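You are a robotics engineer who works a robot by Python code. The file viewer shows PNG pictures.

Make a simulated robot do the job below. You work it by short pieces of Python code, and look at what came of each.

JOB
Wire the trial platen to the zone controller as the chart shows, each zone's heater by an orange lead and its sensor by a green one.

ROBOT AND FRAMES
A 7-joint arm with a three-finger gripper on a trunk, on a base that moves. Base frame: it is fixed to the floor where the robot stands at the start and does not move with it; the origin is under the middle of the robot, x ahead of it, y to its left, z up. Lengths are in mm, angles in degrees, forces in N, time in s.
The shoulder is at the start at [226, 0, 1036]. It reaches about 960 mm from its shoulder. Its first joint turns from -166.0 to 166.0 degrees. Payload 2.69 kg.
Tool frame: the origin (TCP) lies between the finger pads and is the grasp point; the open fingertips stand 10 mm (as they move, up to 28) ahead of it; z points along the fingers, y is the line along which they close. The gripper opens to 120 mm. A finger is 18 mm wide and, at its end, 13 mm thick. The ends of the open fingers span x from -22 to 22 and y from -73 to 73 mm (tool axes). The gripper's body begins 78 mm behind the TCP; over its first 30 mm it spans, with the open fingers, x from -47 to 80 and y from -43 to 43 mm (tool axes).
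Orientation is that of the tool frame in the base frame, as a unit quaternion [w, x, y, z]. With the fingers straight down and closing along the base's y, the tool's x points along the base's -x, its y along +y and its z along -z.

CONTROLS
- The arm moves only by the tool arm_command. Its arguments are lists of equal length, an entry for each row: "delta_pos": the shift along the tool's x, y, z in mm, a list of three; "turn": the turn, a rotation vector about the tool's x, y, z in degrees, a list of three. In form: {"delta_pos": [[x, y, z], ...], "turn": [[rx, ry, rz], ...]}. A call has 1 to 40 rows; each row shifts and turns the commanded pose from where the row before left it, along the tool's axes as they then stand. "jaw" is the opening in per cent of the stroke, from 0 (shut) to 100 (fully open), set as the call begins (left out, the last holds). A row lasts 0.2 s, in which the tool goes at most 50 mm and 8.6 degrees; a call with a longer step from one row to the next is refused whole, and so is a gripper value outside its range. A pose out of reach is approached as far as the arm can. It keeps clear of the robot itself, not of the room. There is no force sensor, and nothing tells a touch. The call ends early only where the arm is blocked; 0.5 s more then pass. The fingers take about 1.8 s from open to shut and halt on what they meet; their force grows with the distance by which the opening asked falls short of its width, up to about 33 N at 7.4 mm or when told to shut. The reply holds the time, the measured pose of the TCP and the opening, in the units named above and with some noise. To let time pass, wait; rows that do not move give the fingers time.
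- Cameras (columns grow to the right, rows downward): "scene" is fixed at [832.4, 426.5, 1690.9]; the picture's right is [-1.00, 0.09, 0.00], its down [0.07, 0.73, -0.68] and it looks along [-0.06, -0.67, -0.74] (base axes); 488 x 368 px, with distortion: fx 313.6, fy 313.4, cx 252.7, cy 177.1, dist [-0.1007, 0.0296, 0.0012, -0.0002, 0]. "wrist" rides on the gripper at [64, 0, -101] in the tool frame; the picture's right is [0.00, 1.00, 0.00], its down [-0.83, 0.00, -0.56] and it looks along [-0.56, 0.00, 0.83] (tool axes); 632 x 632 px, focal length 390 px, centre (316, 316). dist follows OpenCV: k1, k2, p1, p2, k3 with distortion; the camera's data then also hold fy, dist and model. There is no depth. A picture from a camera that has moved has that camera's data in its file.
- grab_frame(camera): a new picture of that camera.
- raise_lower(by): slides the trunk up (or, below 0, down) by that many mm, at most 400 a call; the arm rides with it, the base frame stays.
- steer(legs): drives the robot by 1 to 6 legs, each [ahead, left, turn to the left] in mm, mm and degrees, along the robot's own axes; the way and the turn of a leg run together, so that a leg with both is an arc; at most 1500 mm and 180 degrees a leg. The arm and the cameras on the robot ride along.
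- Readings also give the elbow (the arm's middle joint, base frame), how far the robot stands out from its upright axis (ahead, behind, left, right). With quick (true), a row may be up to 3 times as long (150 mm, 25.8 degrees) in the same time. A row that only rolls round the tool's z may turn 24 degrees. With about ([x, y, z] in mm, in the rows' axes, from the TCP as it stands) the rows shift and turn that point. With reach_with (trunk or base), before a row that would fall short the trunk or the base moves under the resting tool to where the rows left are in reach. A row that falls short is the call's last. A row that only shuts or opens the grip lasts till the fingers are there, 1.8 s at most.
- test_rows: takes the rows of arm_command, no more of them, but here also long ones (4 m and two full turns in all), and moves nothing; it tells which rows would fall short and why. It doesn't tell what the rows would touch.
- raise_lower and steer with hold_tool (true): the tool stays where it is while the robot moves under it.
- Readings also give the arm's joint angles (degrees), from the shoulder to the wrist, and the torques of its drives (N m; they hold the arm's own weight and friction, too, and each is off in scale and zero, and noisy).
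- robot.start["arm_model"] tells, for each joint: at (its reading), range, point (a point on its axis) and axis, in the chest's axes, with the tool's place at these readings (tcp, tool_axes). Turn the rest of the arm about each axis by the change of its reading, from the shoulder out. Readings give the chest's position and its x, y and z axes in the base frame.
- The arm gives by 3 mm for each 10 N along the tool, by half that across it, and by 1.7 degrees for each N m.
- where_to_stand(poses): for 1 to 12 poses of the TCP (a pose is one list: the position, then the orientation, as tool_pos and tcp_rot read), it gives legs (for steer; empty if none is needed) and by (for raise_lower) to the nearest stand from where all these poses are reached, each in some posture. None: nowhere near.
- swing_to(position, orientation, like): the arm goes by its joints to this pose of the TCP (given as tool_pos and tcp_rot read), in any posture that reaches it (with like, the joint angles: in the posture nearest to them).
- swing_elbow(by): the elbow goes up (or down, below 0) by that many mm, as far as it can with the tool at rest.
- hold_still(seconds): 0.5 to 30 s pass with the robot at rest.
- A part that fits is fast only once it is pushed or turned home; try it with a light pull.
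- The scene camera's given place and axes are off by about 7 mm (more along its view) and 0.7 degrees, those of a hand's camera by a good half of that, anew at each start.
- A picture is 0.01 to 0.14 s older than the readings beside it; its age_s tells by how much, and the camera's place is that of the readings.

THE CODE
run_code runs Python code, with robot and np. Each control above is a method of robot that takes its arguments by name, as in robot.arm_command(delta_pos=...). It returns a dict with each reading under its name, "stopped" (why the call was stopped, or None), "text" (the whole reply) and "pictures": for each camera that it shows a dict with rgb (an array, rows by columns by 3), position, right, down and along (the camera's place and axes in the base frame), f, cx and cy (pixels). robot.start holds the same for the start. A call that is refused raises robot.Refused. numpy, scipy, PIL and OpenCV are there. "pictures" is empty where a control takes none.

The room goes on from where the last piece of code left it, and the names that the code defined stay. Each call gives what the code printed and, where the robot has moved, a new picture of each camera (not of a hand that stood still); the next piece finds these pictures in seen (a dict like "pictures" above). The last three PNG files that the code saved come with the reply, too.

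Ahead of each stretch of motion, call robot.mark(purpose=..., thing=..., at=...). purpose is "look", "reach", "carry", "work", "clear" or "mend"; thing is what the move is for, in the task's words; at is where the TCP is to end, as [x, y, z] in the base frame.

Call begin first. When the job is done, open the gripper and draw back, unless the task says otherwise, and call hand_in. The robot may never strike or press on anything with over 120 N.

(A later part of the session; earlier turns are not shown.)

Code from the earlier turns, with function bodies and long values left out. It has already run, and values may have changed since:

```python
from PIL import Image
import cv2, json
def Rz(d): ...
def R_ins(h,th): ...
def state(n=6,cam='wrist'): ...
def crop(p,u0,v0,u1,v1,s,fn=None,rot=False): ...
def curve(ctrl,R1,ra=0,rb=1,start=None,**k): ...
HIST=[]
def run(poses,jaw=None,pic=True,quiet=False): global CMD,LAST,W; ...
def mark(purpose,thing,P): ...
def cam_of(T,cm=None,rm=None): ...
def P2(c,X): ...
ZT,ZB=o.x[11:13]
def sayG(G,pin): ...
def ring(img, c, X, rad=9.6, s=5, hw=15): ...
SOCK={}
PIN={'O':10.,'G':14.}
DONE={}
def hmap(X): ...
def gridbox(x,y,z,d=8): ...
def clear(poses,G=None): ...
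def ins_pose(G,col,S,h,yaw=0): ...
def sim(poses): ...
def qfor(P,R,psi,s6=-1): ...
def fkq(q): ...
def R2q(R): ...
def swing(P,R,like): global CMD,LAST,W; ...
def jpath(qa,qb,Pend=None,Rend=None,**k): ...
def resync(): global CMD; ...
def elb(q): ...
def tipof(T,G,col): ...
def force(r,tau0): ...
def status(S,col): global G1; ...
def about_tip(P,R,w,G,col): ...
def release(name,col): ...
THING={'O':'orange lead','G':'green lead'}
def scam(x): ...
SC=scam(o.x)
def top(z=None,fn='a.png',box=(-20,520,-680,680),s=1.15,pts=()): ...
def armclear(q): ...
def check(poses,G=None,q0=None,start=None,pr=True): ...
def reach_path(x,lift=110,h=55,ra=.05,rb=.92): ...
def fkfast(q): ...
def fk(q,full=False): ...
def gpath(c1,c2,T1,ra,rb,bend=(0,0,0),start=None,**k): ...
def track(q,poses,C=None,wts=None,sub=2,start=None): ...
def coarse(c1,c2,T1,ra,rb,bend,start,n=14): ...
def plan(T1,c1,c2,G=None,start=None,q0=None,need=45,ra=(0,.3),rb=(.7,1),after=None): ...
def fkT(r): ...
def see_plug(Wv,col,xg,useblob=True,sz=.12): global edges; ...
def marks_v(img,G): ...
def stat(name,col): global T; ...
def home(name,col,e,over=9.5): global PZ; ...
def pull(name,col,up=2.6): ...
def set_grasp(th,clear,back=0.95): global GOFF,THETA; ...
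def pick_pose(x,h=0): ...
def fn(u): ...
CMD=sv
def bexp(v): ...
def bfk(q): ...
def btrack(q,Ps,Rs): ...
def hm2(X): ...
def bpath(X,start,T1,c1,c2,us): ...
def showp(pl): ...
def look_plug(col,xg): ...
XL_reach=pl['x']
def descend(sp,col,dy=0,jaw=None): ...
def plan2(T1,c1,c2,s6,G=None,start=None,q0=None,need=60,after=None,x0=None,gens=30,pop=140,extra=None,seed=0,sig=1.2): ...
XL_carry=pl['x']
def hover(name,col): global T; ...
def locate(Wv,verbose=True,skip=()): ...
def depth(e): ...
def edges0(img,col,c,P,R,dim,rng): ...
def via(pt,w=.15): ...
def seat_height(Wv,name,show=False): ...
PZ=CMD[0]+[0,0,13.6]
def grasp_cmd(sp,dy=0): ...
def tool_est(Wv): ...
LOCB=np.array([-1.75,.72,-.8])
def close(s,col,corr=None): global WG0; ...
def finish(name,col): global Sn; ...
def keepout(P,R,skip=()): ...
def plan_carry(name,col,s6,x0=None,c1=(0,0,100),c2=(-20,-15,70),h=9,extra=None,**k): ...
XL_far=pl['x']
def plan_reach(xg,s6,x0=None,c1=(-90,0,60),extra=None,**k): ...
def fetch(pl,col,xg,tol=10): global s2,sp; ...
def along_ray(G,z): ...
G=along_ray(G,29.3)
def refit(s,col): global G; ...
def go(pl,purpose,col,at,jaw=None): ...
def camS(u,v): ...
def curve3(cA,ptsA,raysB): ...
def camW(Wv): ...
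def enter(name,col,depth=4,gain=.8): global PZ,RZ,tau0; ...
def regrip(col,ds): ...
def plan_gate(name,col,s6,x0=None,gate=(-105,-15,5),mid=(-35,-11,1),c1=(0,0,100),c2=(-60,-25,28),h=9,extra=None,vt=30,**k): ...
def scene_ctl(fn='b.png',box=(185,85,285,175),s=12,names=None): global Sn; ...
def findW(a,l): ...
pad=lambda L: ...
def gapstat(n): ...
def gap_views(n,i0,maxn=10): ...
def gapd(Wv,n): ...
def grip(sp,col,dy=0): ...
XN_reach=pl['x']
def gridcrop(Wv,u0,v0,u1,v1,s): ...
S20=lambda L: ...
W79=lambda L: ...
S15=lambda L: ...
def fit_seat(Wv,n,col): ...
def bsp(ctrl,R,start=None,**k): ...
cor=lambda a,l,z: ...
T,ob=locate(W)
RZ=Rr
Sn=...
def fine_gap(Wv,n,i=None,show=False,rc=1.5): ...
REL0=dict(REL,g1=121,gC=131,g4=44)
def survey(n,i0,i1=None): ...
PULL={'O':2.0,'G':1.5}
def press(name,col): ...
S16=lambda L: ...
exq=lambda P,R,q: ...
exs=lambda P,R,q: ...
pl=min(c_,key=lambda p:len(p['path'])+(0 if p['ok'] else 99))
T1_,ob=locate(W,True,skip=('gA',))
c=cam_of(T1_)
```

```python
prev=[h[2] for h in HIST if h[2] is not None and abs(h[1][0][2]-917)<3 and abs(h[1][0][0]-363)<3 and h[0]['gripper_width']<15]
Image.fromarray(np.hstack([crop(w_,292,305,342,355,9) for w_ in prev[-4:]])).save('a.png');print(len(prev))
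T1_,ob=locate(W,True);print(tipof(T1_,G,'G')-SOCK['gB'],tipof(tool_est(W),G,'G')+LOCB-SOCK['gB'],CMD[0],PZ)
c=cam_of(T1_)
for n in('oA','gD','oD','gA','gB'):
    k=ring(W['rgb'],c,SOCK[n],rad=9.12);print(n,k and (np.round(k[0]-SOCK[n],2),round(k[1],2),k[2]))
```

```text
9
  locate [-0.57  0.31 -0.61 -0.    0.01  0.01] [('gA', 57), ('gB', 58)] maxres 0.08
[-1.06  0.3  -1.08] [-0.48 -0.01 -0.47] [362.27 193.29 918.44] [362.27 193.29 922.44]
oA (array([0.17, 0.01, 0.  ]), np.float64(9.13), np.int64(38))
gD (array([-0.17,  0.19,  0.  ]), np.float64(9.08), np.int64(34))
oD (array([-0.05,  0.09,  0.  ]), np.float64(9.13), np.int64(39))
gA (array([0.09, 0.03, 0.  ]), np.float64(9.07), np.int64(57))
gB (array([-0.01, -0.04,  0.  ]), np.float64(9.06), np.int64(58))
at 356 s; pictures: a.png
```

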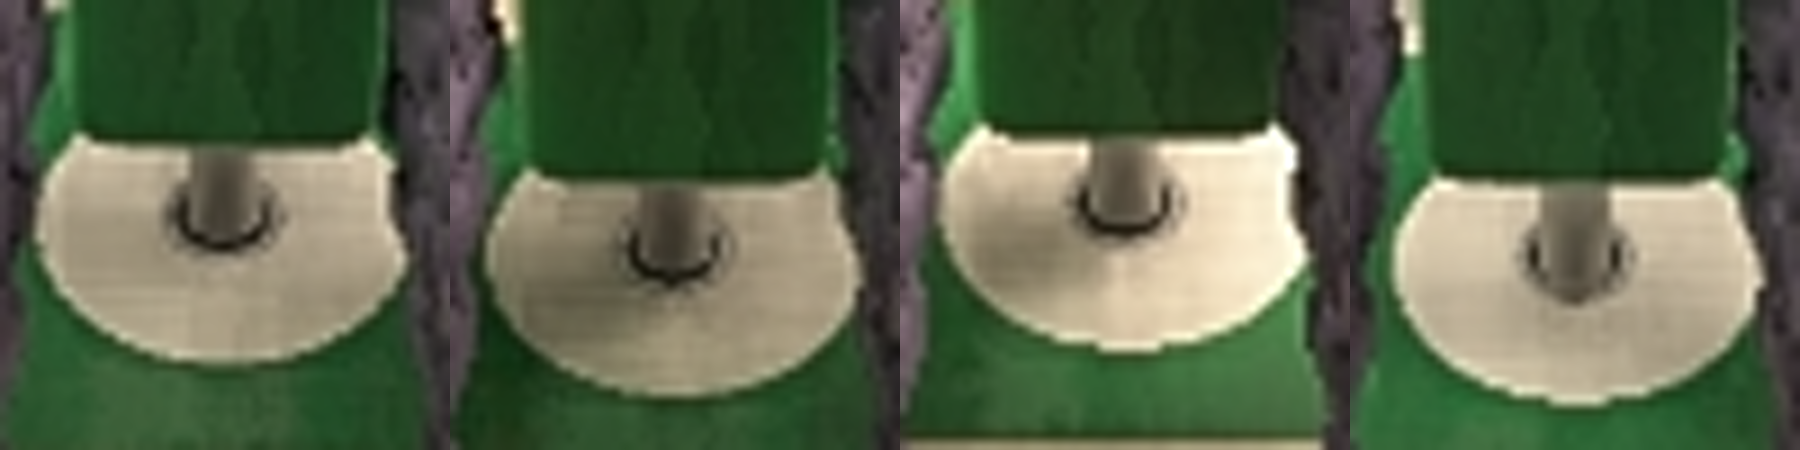

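```python
PZ=PZ+[1.6,-.1,0];mark('work',THING['G'],PZ-[0,0,14])
run([(PZ+[0,0,-2.6],RZ),(PZ+[0,0,-5],RZ)],quiet=True);e,Fo=stat('gB','G');crop(W,292,305,342,355,9,'a.png');
```

```text
tip-socket [ 0.98  0.3  -3.92] rings 2 F [-3.04  0.37  3.64] slip px [-0.57 -2.16] axis [ 0.  0. -1.]
at 357 s; pictures: scene, wrist, a.png
```

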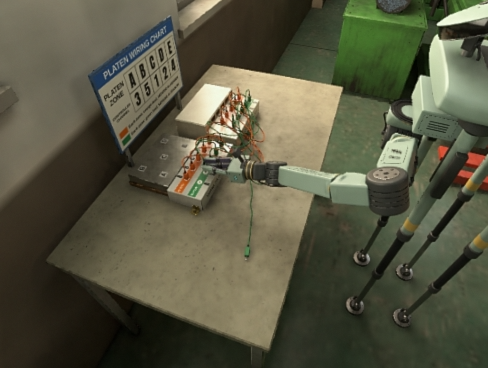

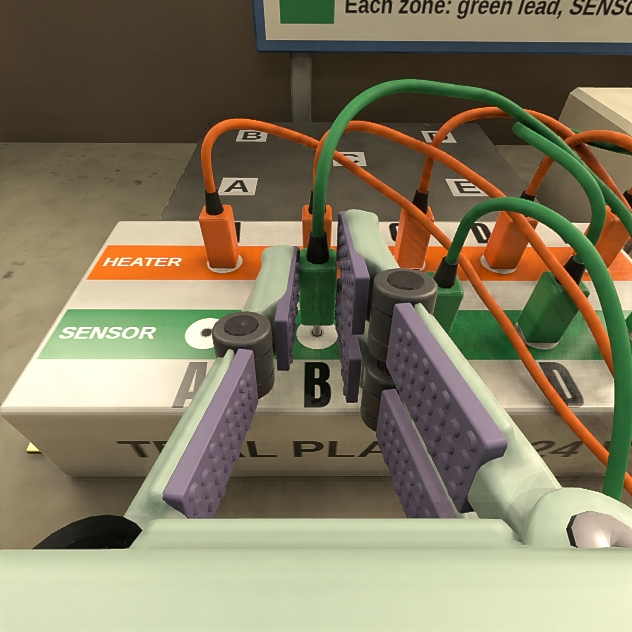

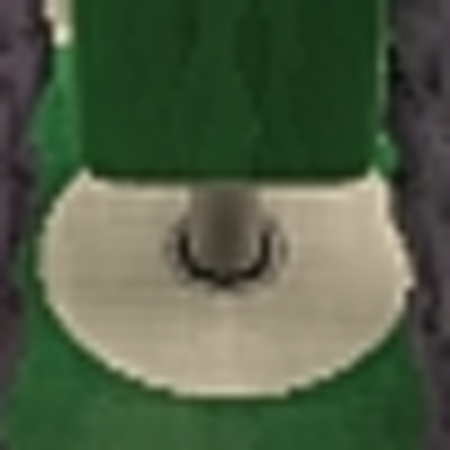

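```python
def rest(name,col,e):
    global Sn
    e1,Fo=home(name,col,e,10.5);g1_=gapd(W,name);print('  depth %.2f gap %.2f corner %.2f'%(depth(e1),g1_,(T[0]+T[1]@[-22,0,28.3])[2]-ZB))
    if depth(e1)>-PIN[col]+.6 or not g1_<.7: print('NOT HOME');crop(W,258,215,378,345,6,'a.png');return False
    e2,Fo=pull(name,col,PULL[col]);Image.fromarray(np.hstack([crop(hh[2],278,265,358,345,6) for hh in HIST[-2:]])).save('a.png')
    ok=abs(depth(e2)-depth(e1))<.5 and Fo[2]<-1.0;print('HOLDS' if ok else 'CHECK','depth %.2f'%depth(e2))
    if ok: release(name,col);Sn=top(fn='c.png');crop(Sn,160,70,320,230,7,'b.png')
    return ok
PZ=PZ-[.4,0,0]
if rest('gB','G',e):
    REL0['gB']=len(HIST)-1
    for n in ('gB','oA','gD','gE','oD'):
        o=fine_gap(W,n);print(n,o and o[:4])
```

```text
tip-socket [  0.64   0.2  -14.41] rings 1 F [-3.04 -0.5  18.77] slip px [-0.48 -1.79] axis [-0.    0.01 -1.  ]
  depth -13.87 gap 0.39 corner 2.71
  tip-socket [  0.26  -0.   -13.86] rings 1 F [ 0.29  1.03 -2.9 ] slip px [-0.5  -1.77] axis [-0.  0. -1.]
HOLDS depth -13.64
t 360.8 stop None w 21.2 cmd [308.47 193.19 938.24] q [-95.2, 111.0, 109.7, 127.9, 20.5, -30.4, 54.1] chestz 1035.8
   pos [-0.29 -1.32  1.56] [-0.09  0.16 -0.12] | fk [-0.53  0.72  2.41] [-0.09  0.15 -0.04] | cam [-1.17  0.87  2.71] [-0.27  0.23 -0.08]
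gB (np.float64(0.42452295497021636), [0.4248862718290797, nan], array([26, 13,  0]), 0.16892757073393694)
oA (np.float64(0.3595531042900897), [0.3378646368526721, 0.6600611107494853], array([24, 13, 13]), 0.16208000930626765)
gD (np.float64(0.7309803417876286), [0.7531131079366468, 0.6545568528439601], array([16, 13, 12]), 0.2637028351259174)
gE (np.float64(0.4943301571744817), [0.49827865971632074, nan], array([21, 13,  1]), 0.14058546469608982)
oD (np.float64(0.45990426489568825), [0.4094548798972459, 0.6243954473673359], array([26, 13, 13]), 0.15325802538829744)
at 361 s; pictures: scene, wrist, a.png, c.png, b.png
```

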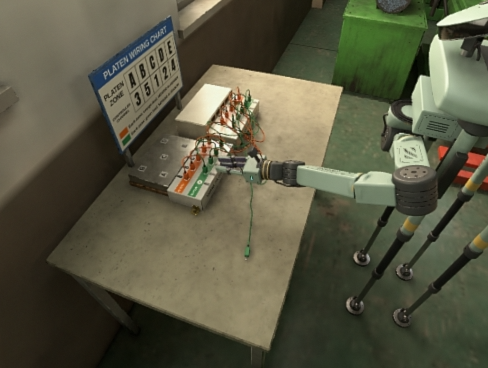

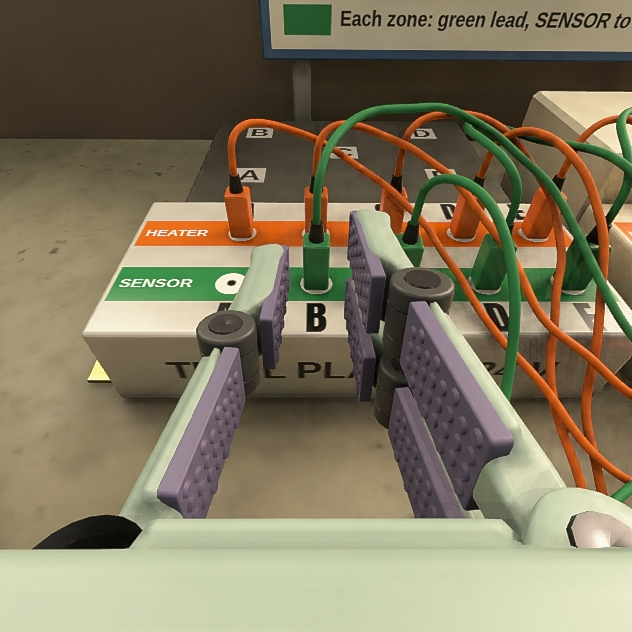

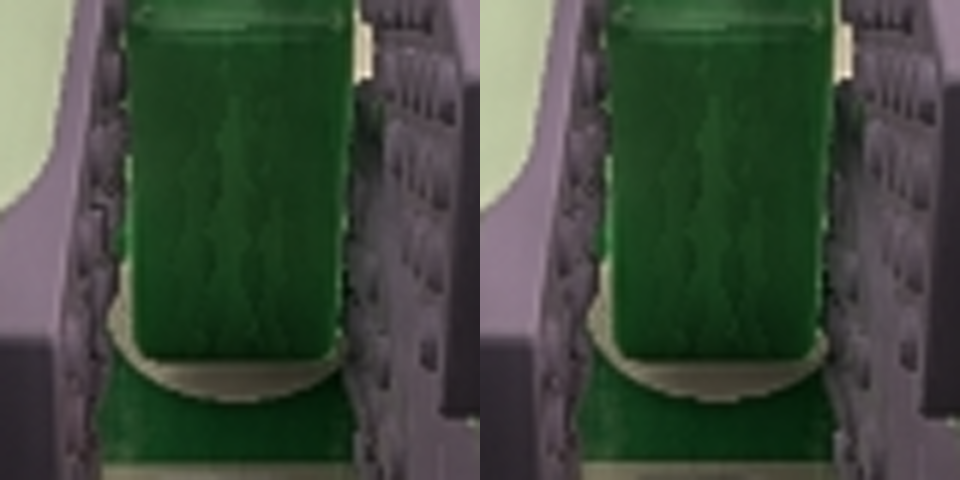

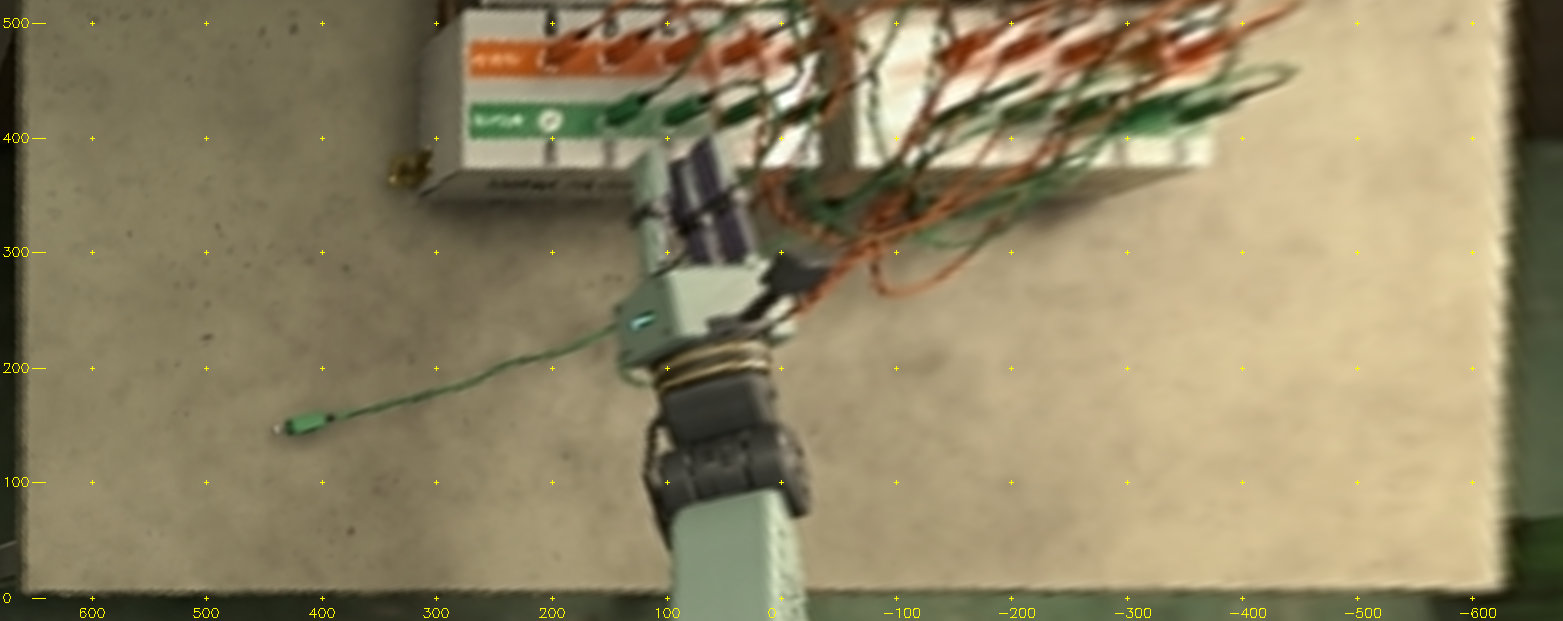

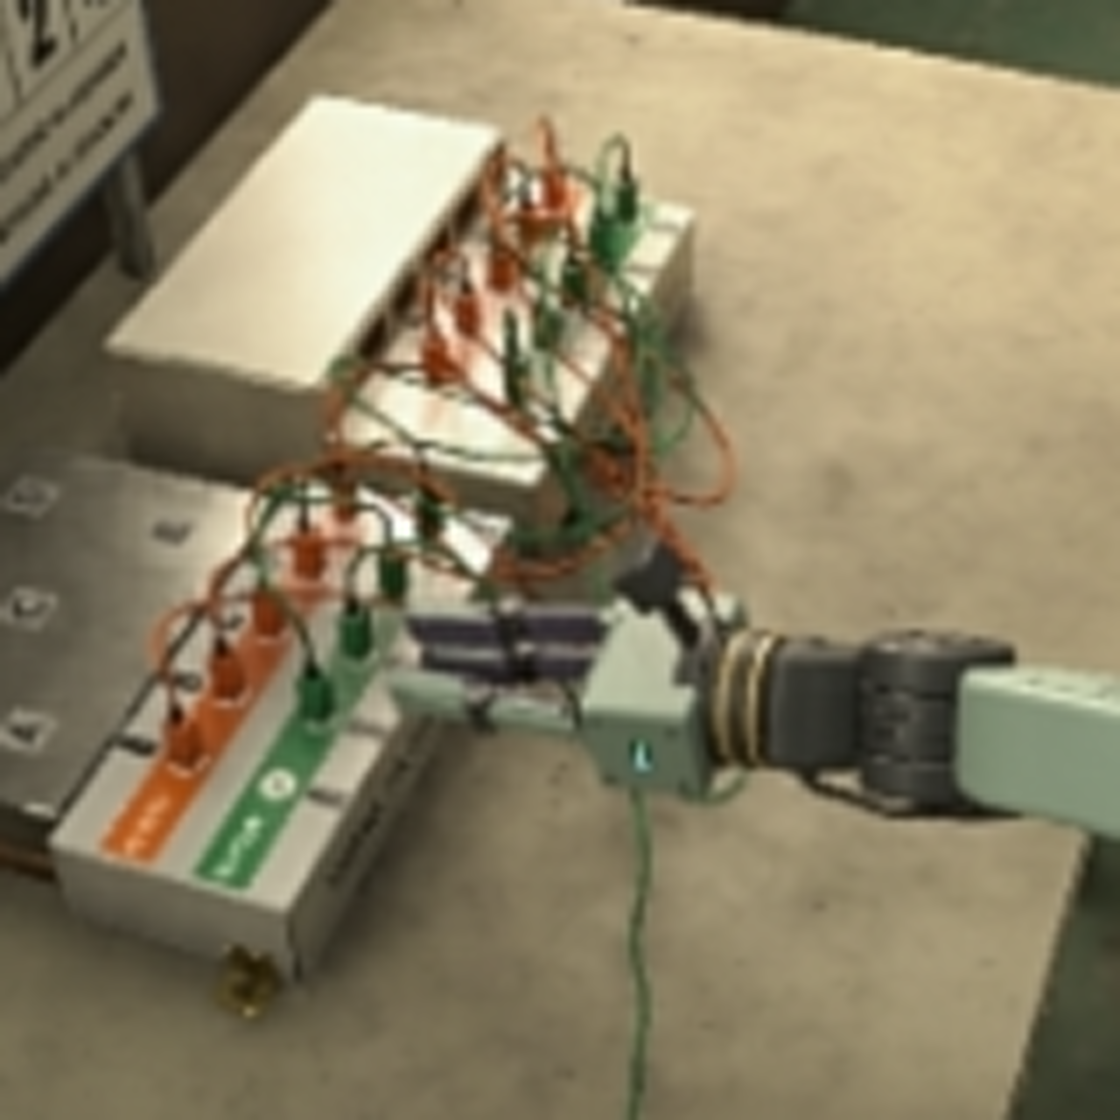

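```python
set_grasp(12,2.3,2.0);xg=np.array([151,415,103.])
exq=lambda P,R,q:.3*np.clip(q[:,:,1].max(1)-116,0,None)+.2*np.clip(78-q[:,:,1].min(1),0,None)
c3_=[plan_reach(xg,1,x0_,c1=(-45,15,50),gens=36,pop=150,seed=sd,extra=exq) for x0_,sd in((XL_reach,3),(XN_reach,4))]
for p_ in c3_: showp(p_);print(p_['ok'])
```

```text
grasp 12 [-8.36  0.   29.95]
cost 24.1 [-0.5 -1.   0.   0.7 -0.6 -0.9  1.5  1.  -1.1 -1.  -1.3 -0.3 -0.9]
rows 20 hand [95, 98, 97, 96, 95, 97, 100, 101, 98, 94, 91, 89, 87, 86, 84, 83, 82, 74, 61, 52] arm 92 margin 8 minq6 1 maxstep 15 end [-90. 115. 102.  91.  76.  81.  79.] elbz 1185
robust [(1, 2, 91), (1, 4, 91), (1, 9, 91)] nv [ 0.15  0.38  0.25  0.    0.45 -0.14 -0.74]
cost 23.3 [-1.  -1.1  1.1 -0.6 -0.2 -1.3  1.6  0.1 -1.5 -0.1 -2.  -0.8  0.6]
rows 19 hand [95, 97, 93, 98, 107, 111, 106, 102, 98, 95, 92, 89, 87, 85, 84, 82, 73, 61, 52] arm 71 margin 9 minq6 12 maxstep 26 end [-90. 115. 100.  91.  77.  82.  79.] elbz 1180
robust [(1, 1, 70), (1, 4, 70), (1, 10, 70)] nv [ 0.15  0.38  0.25  0.    0.45 -0.14 -0.74]
[[ -96  111  109  129   21  -30   54  302  196  944    0  -12]
 [-101  109  107  128   28  -24   55  291  206  952   -3  -11]
 [-105  103  104  125   38  -14   56  282  217  955   -8  -10]
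 [-109   95   99  122   47   -1   59  273  228  957  -12  -10]
 [-111   85   93  118   52   14   66  265  240  958  -17  -10]
 [-111   80   87  113   52   27   75  257  253  959  -21  -12]
 [-110   78   84  108   50   38   83  247  267  959  -26  -15]
 [-108   79   81  103   48   48   89  237  284  958  -31  -20]
 [-106   82   80   97   47   58   93  226  301  956  -35  -26]
 [-104   86   80   91   47   66   96  215  318  954  -39  -33]
 [-101   91   81   86   47   73   97  205  334  952  -43  -40]
 [ -99   95   82   83   49   78   98  196  348  949  -46  -48]
 [ -97   99   84   81   52   81   97  187  360  946  -48  -56]
 [ -96  102   87   80   55   83   96  180  369  943  -48  -64]
 [ -95  106   89   82   59   84   94  174  378  939  -46  -72]
 [ -94  109   92   83   63   83   91  169  385  935  -38  -79]
 [ -93  112   95   86   67   83   88  164  391  931    3  -86]
 [ -91  115   98   88   72   83   83  159  396  924   90  -83]
 [ -90  116  101   90   76   82   79  155  400  912  103  -78]
 [ -90  115  102   91   76   81   79  154  401  903  103  -78]]
True
[[ -97  111  109  129   22  -30   54  302  196  945    0  -11]
 [-101  105  107  128   31  -26   55  292  206  955   -3   -7]
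 [-108   93  103  125   46  -15   55  279  224  962   -7   -2]
 [-114   78   92  118   56   12   55  259  258  965  -13   -4]
 [-113   78   86  113   52   27   57  245  280  963  -18  -10]
 [-112   81   84  107   49   38   58  235  296  961  -23  -17]
 [-110   84   83  102   47   48   60  225  310  959  -27  -24]
 [-108   88   82   97   47   56   62  217  321  957  -31  -31]
 [-105   92   83   92   47   63   65  210  331  954  -35  -38]
 [-103   95   84   89   48   69   67  203  341  951  -38  -45]
 [-100   99   85   86   50   74   70  197  349  949  -41  -52]
 [ -98  102   87   84   53   77   72  191  357  946  -43  -59]
 [ -96  105   88   83   56   80   75  185  365  942  -44  -66]
 [ -94  107   90   83   59   82   77  179  372  939  -43  -74]
 [ -93  110   92   84   63   83   78  173  379  935  -37  -81]
 [ -92  112   95   86   68   84   79  167  386  930   10  -87]
 [ -90  114   97   88   73   84   79  161  393  923   94  -83]
 [ -90  115  100   90   76   83   79  156  399  912  103  -78]
 [ -90  115  100   91   77   82   79  154  401  903  103  -78]]
True
at 361 s; pictures: none, as the robot has not moved
```

```python
pl=c3_[0];ok=fetch(pl,'G',xg);print(ok)
if ok:
    exs=lambda P,R,q:.1*np.clip(np.linalg.norm(P[:,8:]-[388,-174,ZB+60],axis=2).max(1)-610,0,None)+.1*np.clip(72-q[:,:,1].min(1),0,None)
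    c_=[plan_carry('gA','G',-1,x0=x0_,c2=(-60,15,50),gens=34,extra=exs,need=45) for x0_ in (XL_carry,XL_far)]
    pl=min(c_,key=lambda p:len(p['path'])+(0 if p['ok'] else 99));showp(pl);print(pl['ok'])
    print([int(np.linalg.norm(p[0]+p[1]@(G[0]-27*G[1][:,0])-[388,-174,ZB+42])) for p in [CMD]+pl['path']])
```

```text
t 365.2 stop None w 21.2 cmd [154.24 400.97 902.63] q [-90.9, 110.3, 95.6, 91.1, 81.5, 86.8, 77.7] chestz 1037.0
   pos [-0.9   0.69  3.47] [ 0.1  -0.07 -0.02] | fk [-1.26 -0.68  2.41] [ 0.   -0.04  0.13] | cam [-2.09 -0.17  3.13] [ 0.12 -0.07  0.27]
  dq [-1. -5. -6.  0.  5.  5. -1.]
  plug at [152.21 414.96 101.44] free dz [-0.2, -0.7] n 111 rms [0.15, 0.61] in tool [ 3.15 -2.51 81.33] yaw -1.7
t 366.3 stop None w 21.2 cmd [156.45 401.12 850.02] q [-90.3, 106.4, 99.4, 92.4, 85.7, 82.7, 77.4] chestz 1037.0
   pos [-0.53  0.17  2.18] [ 0.02 -0.17  0.11] | fk [-0.88  0.87  1.77] [ 0.1  -0.11  0.07] | cam [-0.67  1.    3.42] [ 0.1  -0.13  0.32]
  plug at [151.64 414.29 101.6 ] free dz [-0.8, -1.5] n 130 rms [0.12, 0.45] in tool [-6.94  1.54 29.87] yaw 0.1
  off [ 1.42  1.54 -0.08] [-0.28, 17.31, -9.96, -1.97, 0.24, 0.28, 0.01] [-613.0, 0.0]
  plug at [151.24 413.78 101.68] free dz [0.4, 0.6] n 129 rms [0.16, 0.58] in tool [-7.62  0.47 29.35] yaw 0.2
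  width 13.5 dx [ 0.91 -0.14  0.11  0.3  -0.   -0.15] sd 0.19
  plug [-8.54 -0.14 29.43] pitch 11.98 yaw -0.15 roll -0.30 tip [-36.91  -0.21  35.44]
  back 2.1
True
cost 26.8 [-0.9 -0.9 -0.4 -1.7  1.4 -1.5  1.4 -1.4  0.2 -1.1 -2.1 -1.1 -0.1]
rows 25 hand [7, 26, 40, 50, 59, 65, 72, 78, 84, 91, 98, 105, 111, 118, 115, 107, 101, 97, 98, 101, 103, 55, 30, 15, 9] arm 70 margin 13 minq6 3 maxstep 14 end [-89. 109. 112. 114.  27. -23.  47.] elbz 1139
robust [(1, 6, 58), (1, 10, 64), (1, 13, 75)] nv [ 0.09  0.5   0.5   0.   -0.49 -0.5   0.04]
keepout 27
cost 26.8 [-1.1 -0.8 -0.5 -1.6  1.4 -1.6  1.4 -1.4  0.2 -1.2 -2.1 -1.1 -0.1]
rows 25 hand [6, 25, 38, 49, 57, 64, 70, 77, 83, 90, 97, 104, 110, 117, 114, 107, 101, 97, 98, 101, 103, 55, 30, 15, 9] arm 70 margin 13 minq6 4 maxstep 14 end [-89. 109. 112. 114.  27. -23.  47.] elbz 1139
robust [(1, 6, 59), (1, 10, 64), (1, 13, 75)] nv [ 0.09  0.5   0.5   0.   -0.49 -0.5   0.04]
keepout 27
[[ -90  107   99   93   85   83   78  156  399  859  102  -78]
 [ -91  107   96   90   80   85   82  158  392  881  100  -83]
 [ -91  106   92   86   73   88   87  162  382  898  -62  -89]
 [ -91  104   90   82   68   91   91  165  373  911  -77  -81]
 [ -90  102   88   77   62   95   94  170  364  922  -78  -73]
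 [ -89  100   86   72   57   98   94  174  356  932  -78  -65]
 [ -88   97   85   68   52  100   94  178  347  940  -78  -58]
 [ -87   95   83   65   47  102   93  183  339  947  -77  -50]
 [ -87   93   82   63   43  102   90  189  331  954  -75  -42]
 [ -87   90   81   62   38  101   87  194  324  960  -73  -35]
 [ -88   88   80   63   34   99   83  200  316  966  -71  -28]
 [ -89   85   79   65   30   96   78  206  308  970  -68  -22]
 [ -91   82   78   69   27   90   74  213  301  975  -64  -16]
 [ -94   79   78   74   25   84   70  220  293  978  -60  -10]
 [ -97   77   78   79   24   76   66  229  286  981  -54   -6]
 [-100   74   79   86   23   66   62  238  279  983  -48   -2]
 [-103   72   81   93   24   55   58  248  272  984  -42    0]
 [-106   72   83  100   26   43   55  260  265  983  -34    1]
 [-107   74   86  106   29   30   51  274  259  981  -26   -1]
 [-107   80   90  111   32   16   47  288  254  977  -19   -3]
 [-106   88   95  115   34    3   44  303  250  971  -12   -6]
 [-102   98  101  117   33   -9   43  318  247  963   -7   -8]
 [ -96  107  107  117   29  -19   45  335  245  952   -2  -11]
 [ -90  109  111  115   27  -23   47  355  243  937    0  -12]
 [ -89  109  112  114   27  -23   47  362  241  931    0  -12]]
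True
[614, 611, 599, 584, 570, 557, 545, 534, 524, 514, 505, 497, 490, 483, 476, 470, 463, 457, 450, 444, 438, 432, 427, 422, 417, 415]
at 368 s; pictures: scene, wrist, a.png
```

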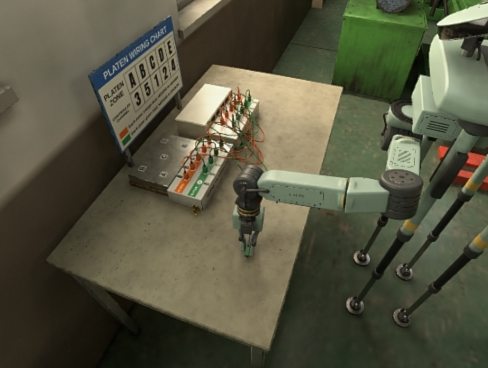

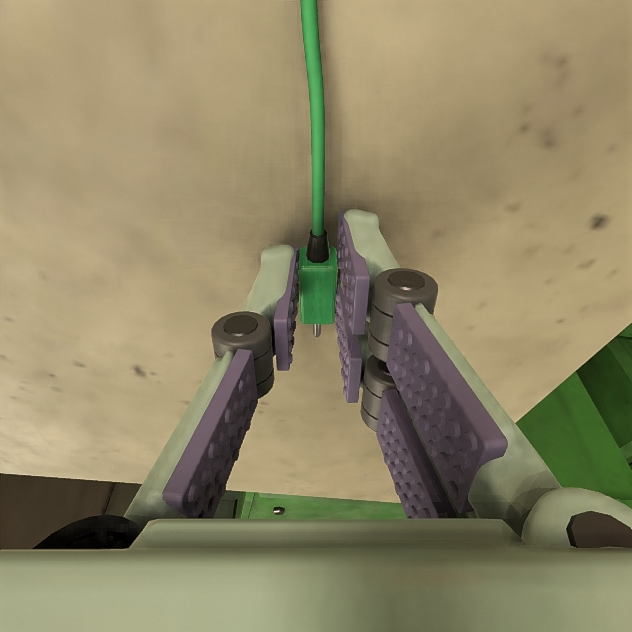

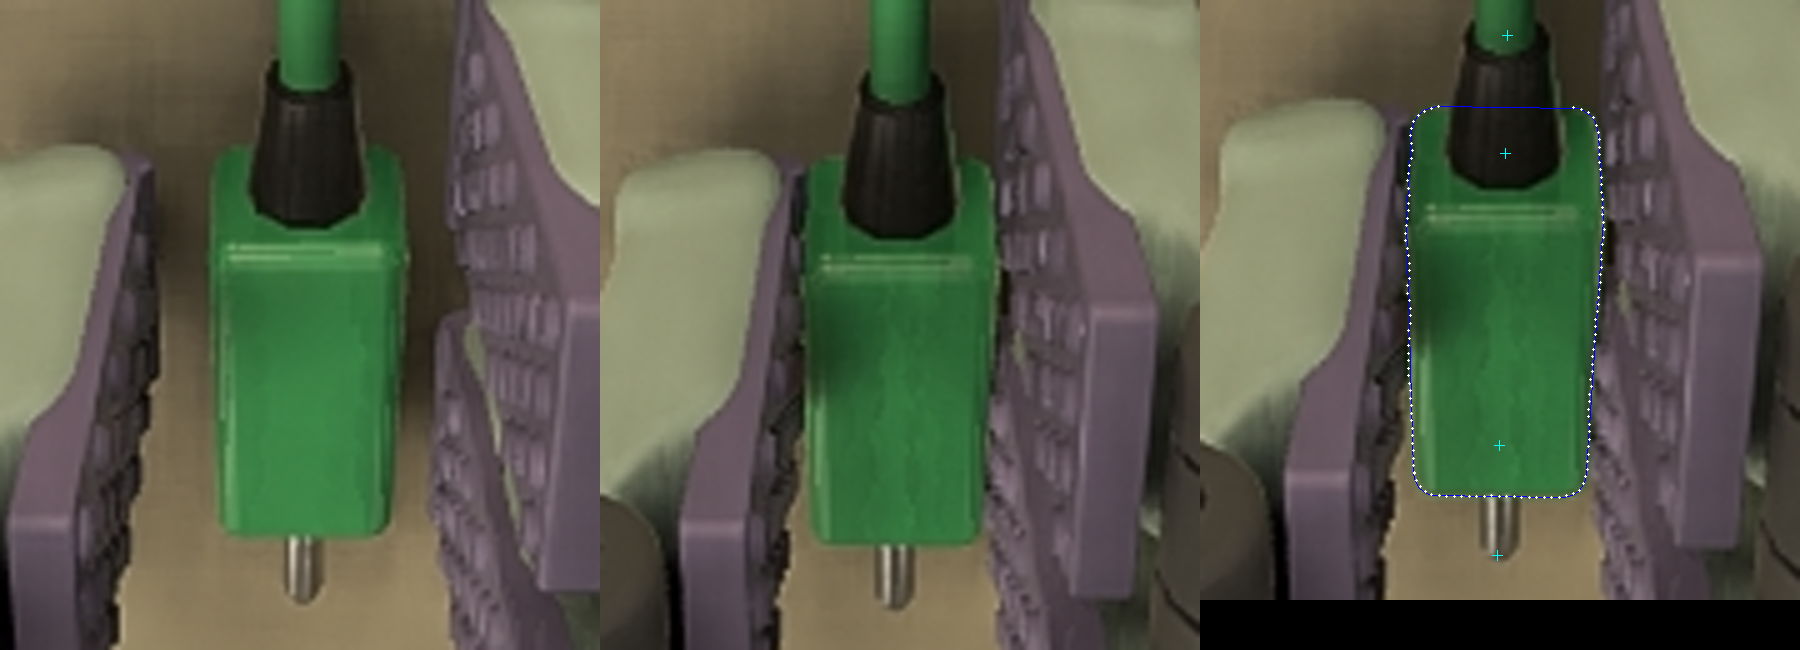

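```python
if go(pl,'carry','G',pl['T'][0]):
    e=hover('gA','G');c=cam_of(T)
    for n in('gC','oC','gD','oB','gB'):
        k=ring(W['rgb'],c,SOCK[n],rad=9.12);print(n,k and (np.round(k[0]-SOCK[n],2),round(k[1],2),k[2]))
```

```text
t 373.0 stop None w 13.5 cmd [361.63 241.15 931.44] q [-89.2, 109.6, 112.1, 114.1, 28.0, -23.1, 45.0] chestz 1035.6
   pos [-1.83 -0.26  1.56] [-0.16  0.09 -0.1 ] | fk [-1.19  0.49  4.74] [-0.11 -0.04 -0.2 ] | cam [-1.74  1.18  2.65] [-0.41  0.03 -0.11]
  dq [-0.  1. -0.  0.  1.  0. -2.]
  locate [-0.14 -0.36 -0.11 -0.01  0.   -0.  ] [('gA', 83)] maxres 0.02
  tip-socket [-2.27 -0.3  10.41] axis [-0. -0. -1.] slip px [-0.06  0.01]
gC (array([ 0.14, -0.06,  0.  ]), np.float64(9.09), np.int64(47))
oC (array([0.14, 0.04, 0.  ]), np.float64(9.12), np.int64(50))
gD None
oB None
gB None
at 373 s; pictures: scene, wrist, a.png
```

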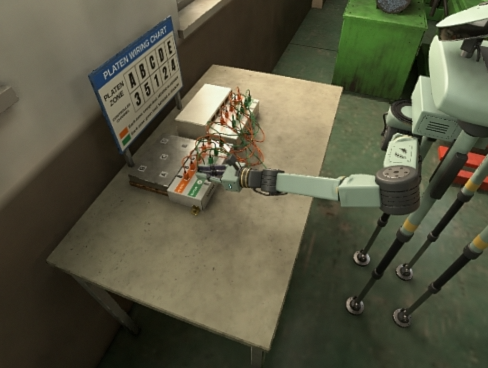

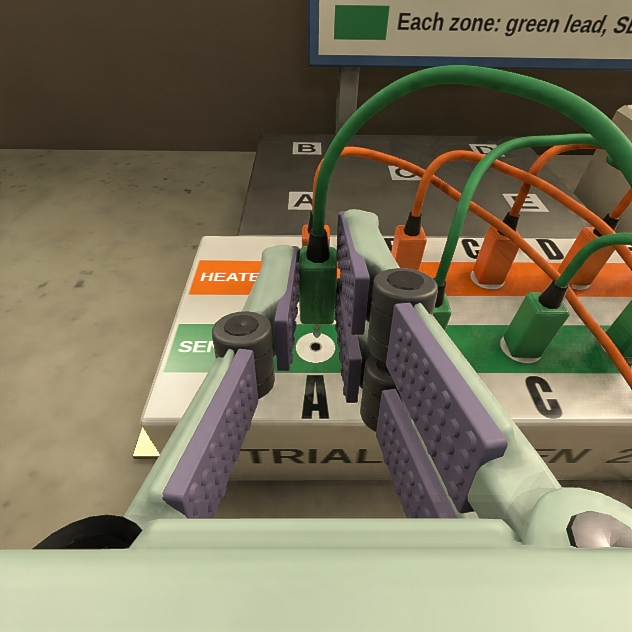

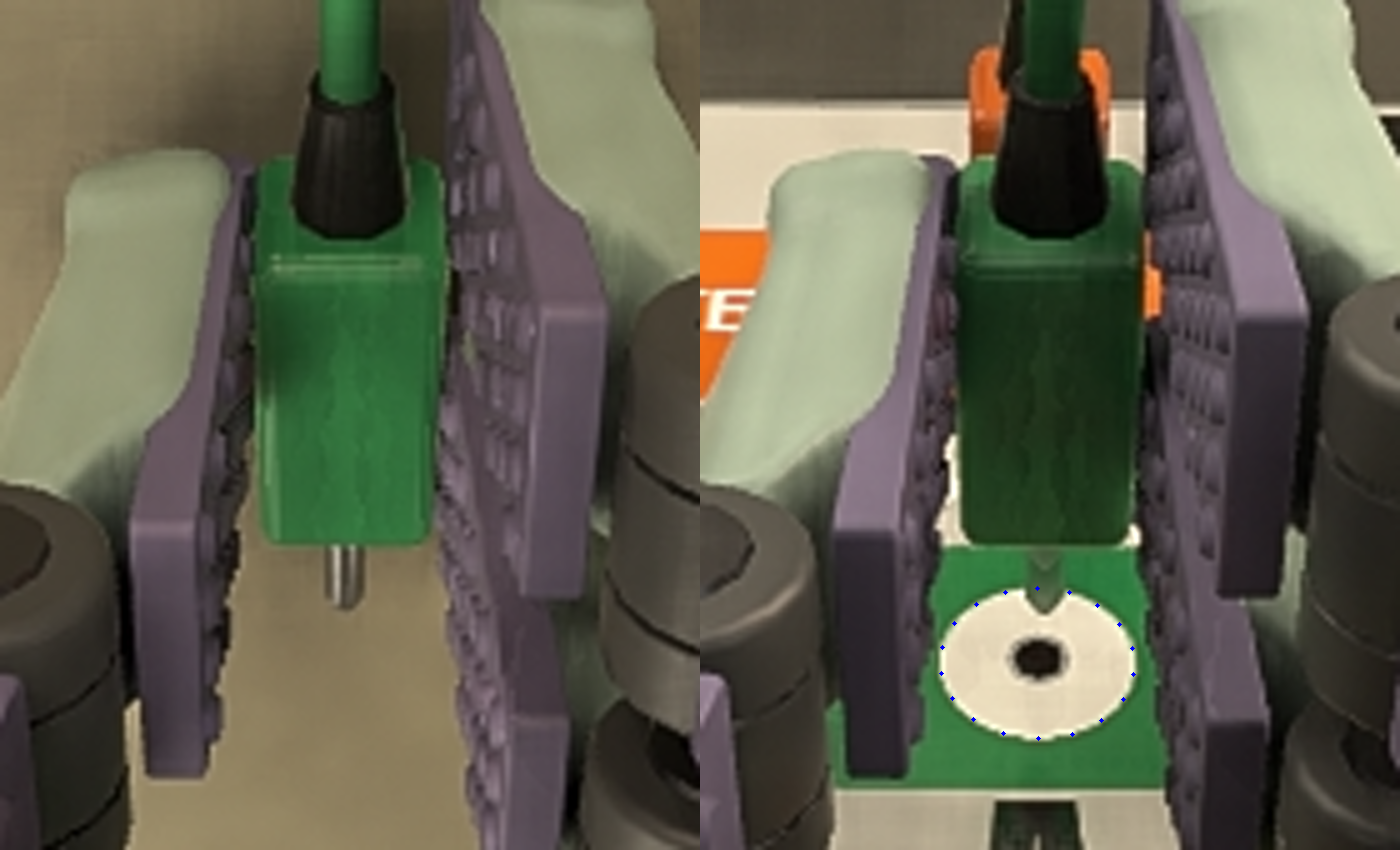

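```python
e,Fo=enter('gA','G',gain=.85)
if e[2]>-1.2 or np.hypot(*e[:2])>1.9: print('NOT ENTERED');crop(W,292,305,342,355,9,'a.png')
elif rest('gA','G',e):
    REL0['gA']=len(HIST)-1
    for n in ('gA','gC','gD','gE','oC','oD','oE'):
        o=fine_gap(W,n);print(n,o and o[:4])
```

```text
tip-socket [ 0.37 -0.02 -2.96] rings 1 F [-1.3   0.57  3.36] slip px [-0.05  0.01] axis [ 0. -0. -1.]
  tip-socket [  1.22   0.4  -14.31] rings 0 F [ 0.71 -0.22 18.82] slip px [-0.07  0.15] axis [ 0.    0.01 -1.  ]
  depth -13.27 gap 0.50 corner 1.75
NOT HOME
at 376 s; pictures: scene, wrist, a.png
```

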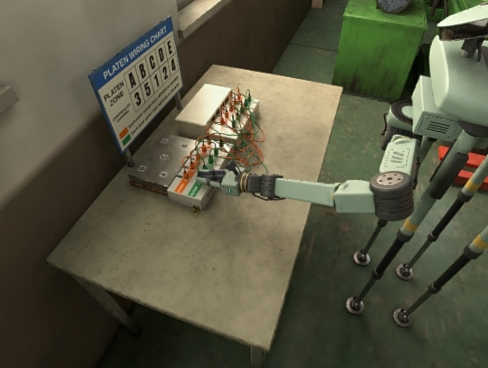

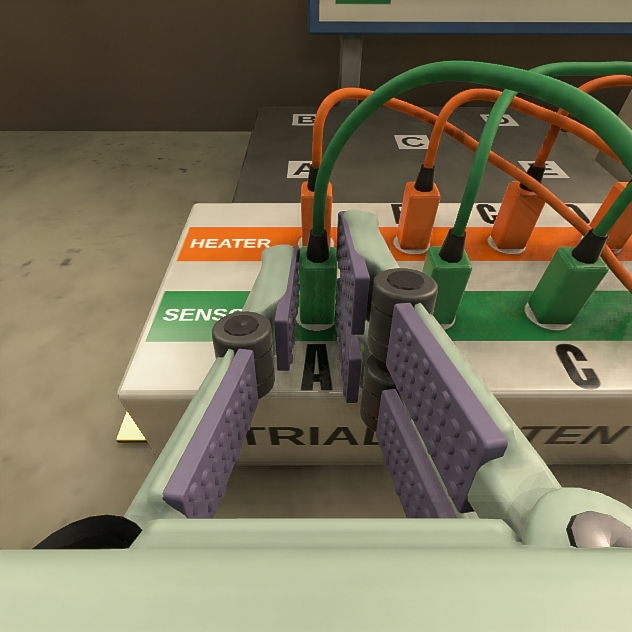

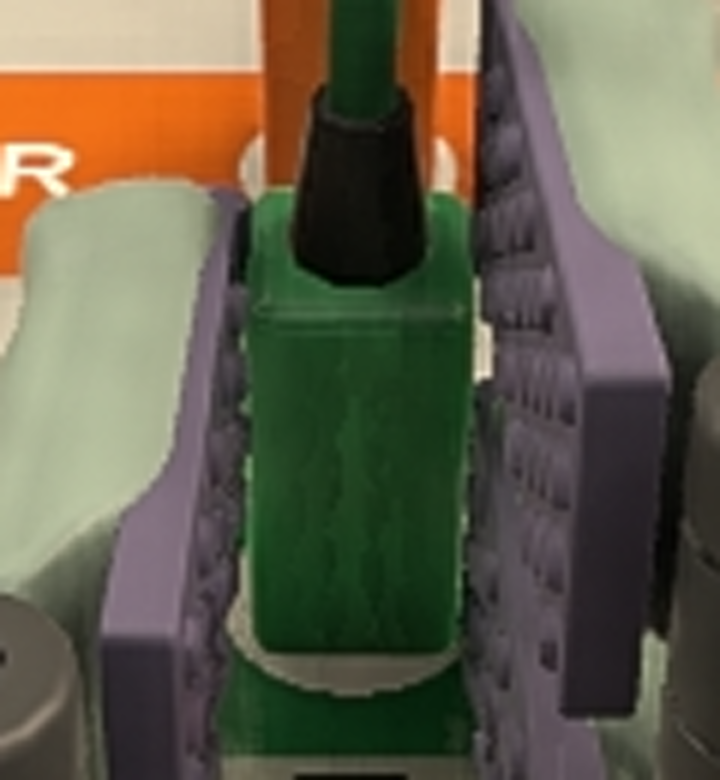

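```python
o=fine_gap(W,'gA');print(o and o[:4])
if o and o[0]<.95:
    e2,Fo=pull('gA','G',2.0);o2=fine_gap(W,'gA');print(o2 and o2[:4])
    if o2 and abs(o2[0]-o[0])<.5:
        release('gA','G');REL0['gA']=len(HIST)-1;Sn=top(fn='c.png');crop(Sn,160,70,320,230,7,'b.png')
        for n in ('gA','gC','gD','gE','oC','oD','oE'):
            o=fine_gap(W,n);print(n,o and o[:4])
```

```text
(np.float64(0.7621766928270572), [0.7753411891537701, nan], array([19, 13,  0]), 0.8327272246314474)
  tip-socket [  0.19   0.5  -13.45] rings 0 F [ 2.23 -0.34 -2.15] slip px [-0.06  0.18] axis [-0.  0. -1.]
(np.float64(0.6668717318038131), [0.7037754645401553, nan], array([19, 13,  0]), 0.8365534178011045)
t 378.2 stop None w 21.3 cmd [308.55 241.27 937.02] q [-98.1, 110.9, 110.2, 122.3, 29.9, -22.9, 45.4] chestz 1034.9
   pos [-1.62  1.57  1.28] [-0.1   0.42 -0.15] | fk [-1.99  0.44  4.33] [-0.07  0.35 -0.23] | cam [-2.53  1.29  3.43] [-0.33  0.41 -0.14]
gA (np.float64(0.42832717986545593), [0.42678125930037375, nan], array([26, 13,  0]), 0.15168826487527176)
gC (np.float64(0.4500627779578898), [0.38707731808778173, 0.4488320181078957], array([24, 13, 13]), 0.17323573747272783)
gD (np.float64(0.739319616534417), [0.6764070550696403, 0.801871550620891], array([13, 13, 13]), 1.3652605641676199)
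gE None
oC (np.float64(0.7626174041350827), [0.7993148447938689, 0.6631879885162203], array([26, 13, 13]), 0.13588236983997565)
oD (np.float64(0.33203986645321787), [0.2821436685058761, 0.4048776952560246], array([13, 13, 13]), 0.6679153680535475)
oE (np.float64(-0.33041743915318994), [-0.12407037377994125, -0.5194737322961244], array([17, 13, 13]), 0.8545408544259095)
at 378 s; pictures: scene, wrist, c.png, b.png
```

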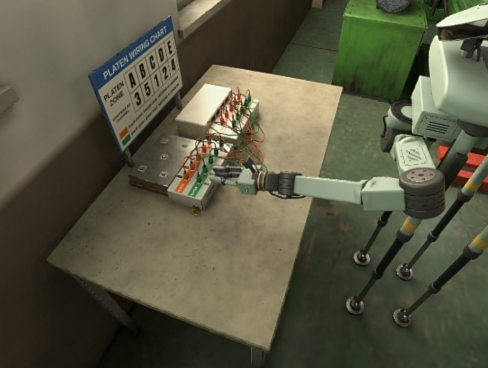

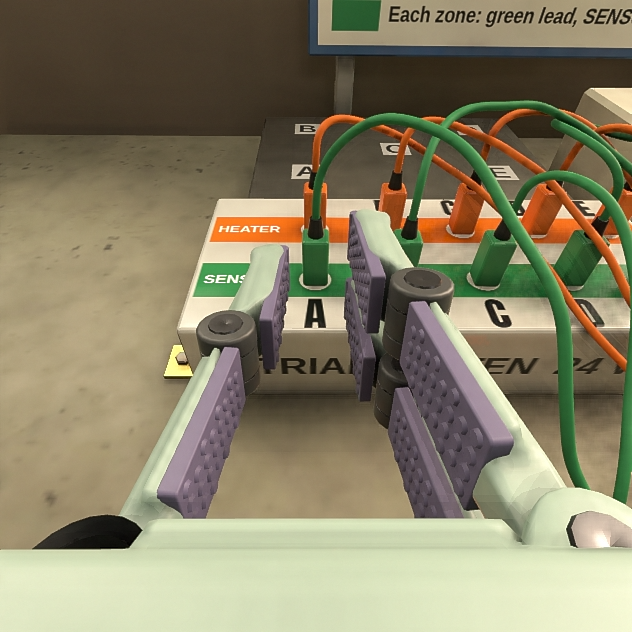

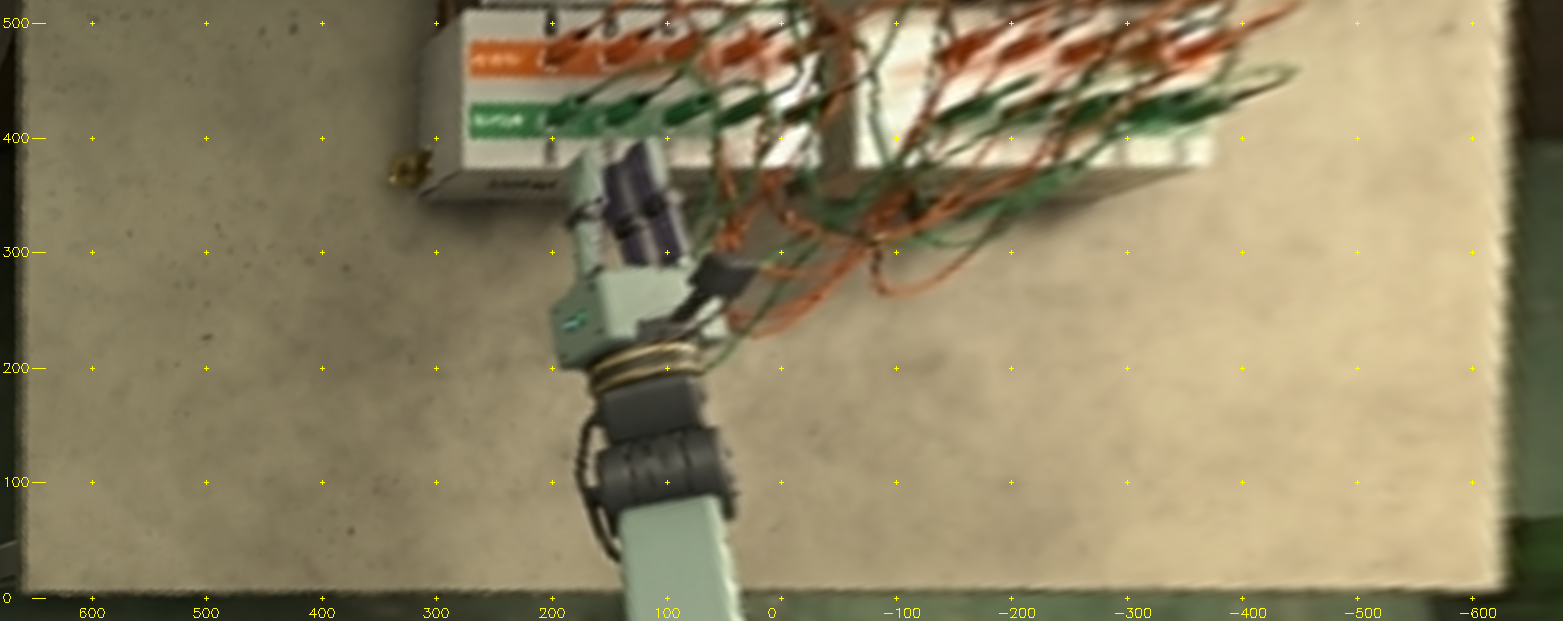

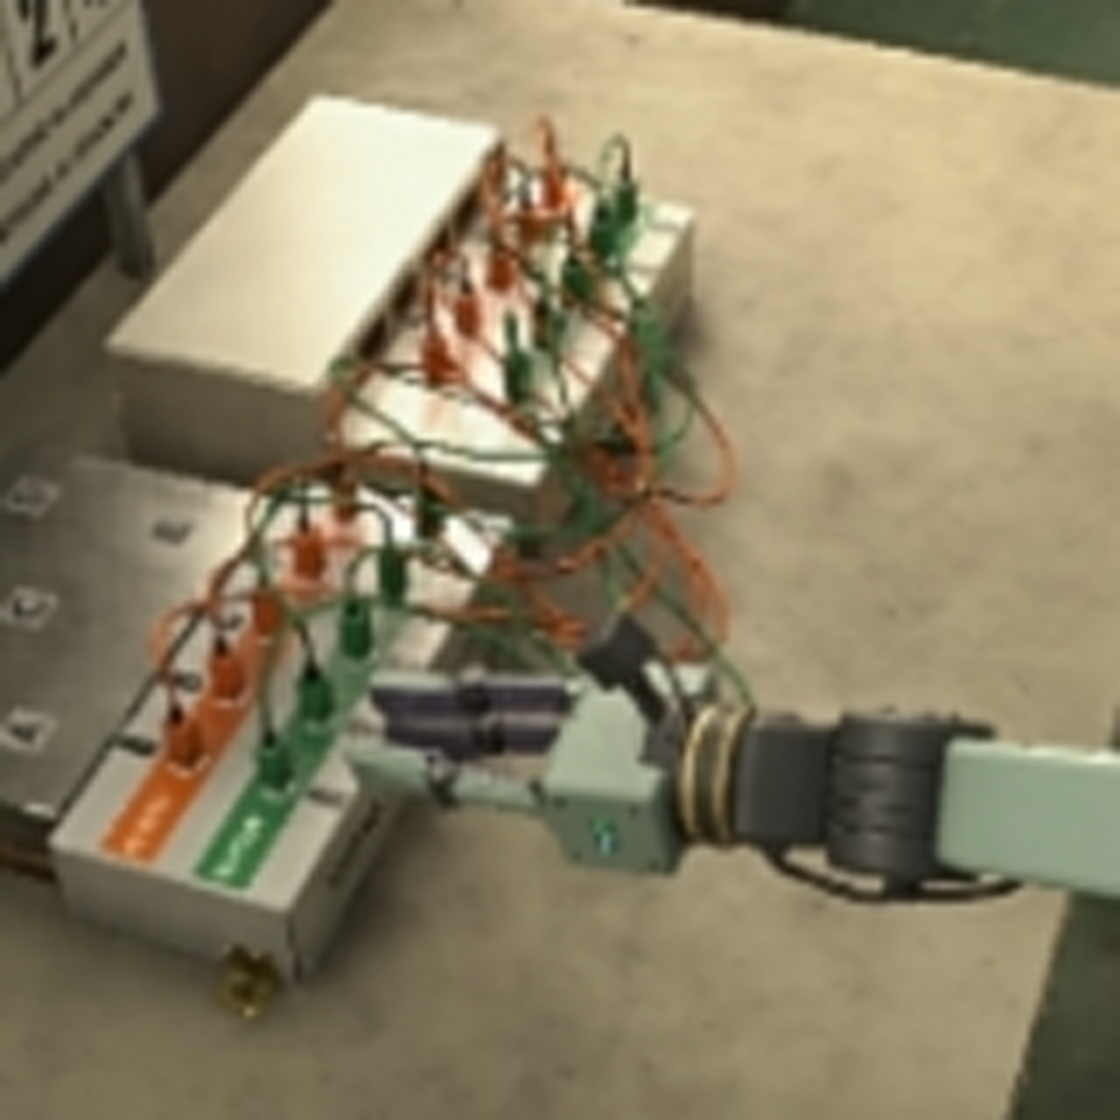

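```python
Image.fromarray(cv2.resize(HIST[6][2]['rgb'],None,fx=1.4,fy=1.4,interpolation=cv2.INTER_CUBIC)).save('a.png')
Sn=dict(SC);Sn['rgb']=state(8,'scene')['rgb'];crop(Sn,80,50,200,175,8,'b.png')
opts=[]
for end,yaw,pit in (([225,225,1020],-32,10),([215,240,1010],-35,8),([230,200,1030],-30,14)):
    Re=R_ins(Rz(yaw)@[1,0,0],pit);end=np.array(end,float)
    pa=curve([CMD[0]+[-45,0,25],end],Re,.1,1,vmax=26,wmax=6,ramp=2);qs,ac,mg=check(pa);opts.append(pa)
    c=cam_of((end,Re));print([P2(c,SOCK[n])[0].round().tolist() for n in('gA','gE','g1','g5','o5')],qs[:,1].max().round(),qs[:,3].max().round())
```

```text
rows 9 hand [92, 101, 111, 119, 128, 137, 150, 164, 169] arm 89 margin 13 minq6 3 maxstep 12 end [-112.   82.   81.  113.   38.   38.   56.] elbz 989
[[189.0, 328.0], [377.0, 255.0], [466.0, 220.0], [568.0, 180.0], [535.0, 167.0]] 111.0 124.0
rows 9 hand [92, 101, 109, 116, 122, 130, 139, 151, 156] arm 89 margin 13 minq6 6 maxstep 14 end [-112.   76.   79.  109.   37.   46.   61.] elbz 959
[[189.0, 318.0], [370.0, 245.0], [453.0, 212.0], [546.0, 175.0], [514.0, 163.0]] 111.0 124.0
rows 9 hand [92, 102, 114, 125, 136, 148, 165, 179, 183] arm 89 margin 13 minq6 1 maxstep 11 end [-112.   90.   82.  118.   37.   32.   51.] elbz 1043
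[[170.0, 332.0], [367.0, 256.0], [464.0, 218.0], [577.0, 175.0], [543.0, 158.0]] 111.0 125.0
at 378 s; pictures: a.png, b.png
```

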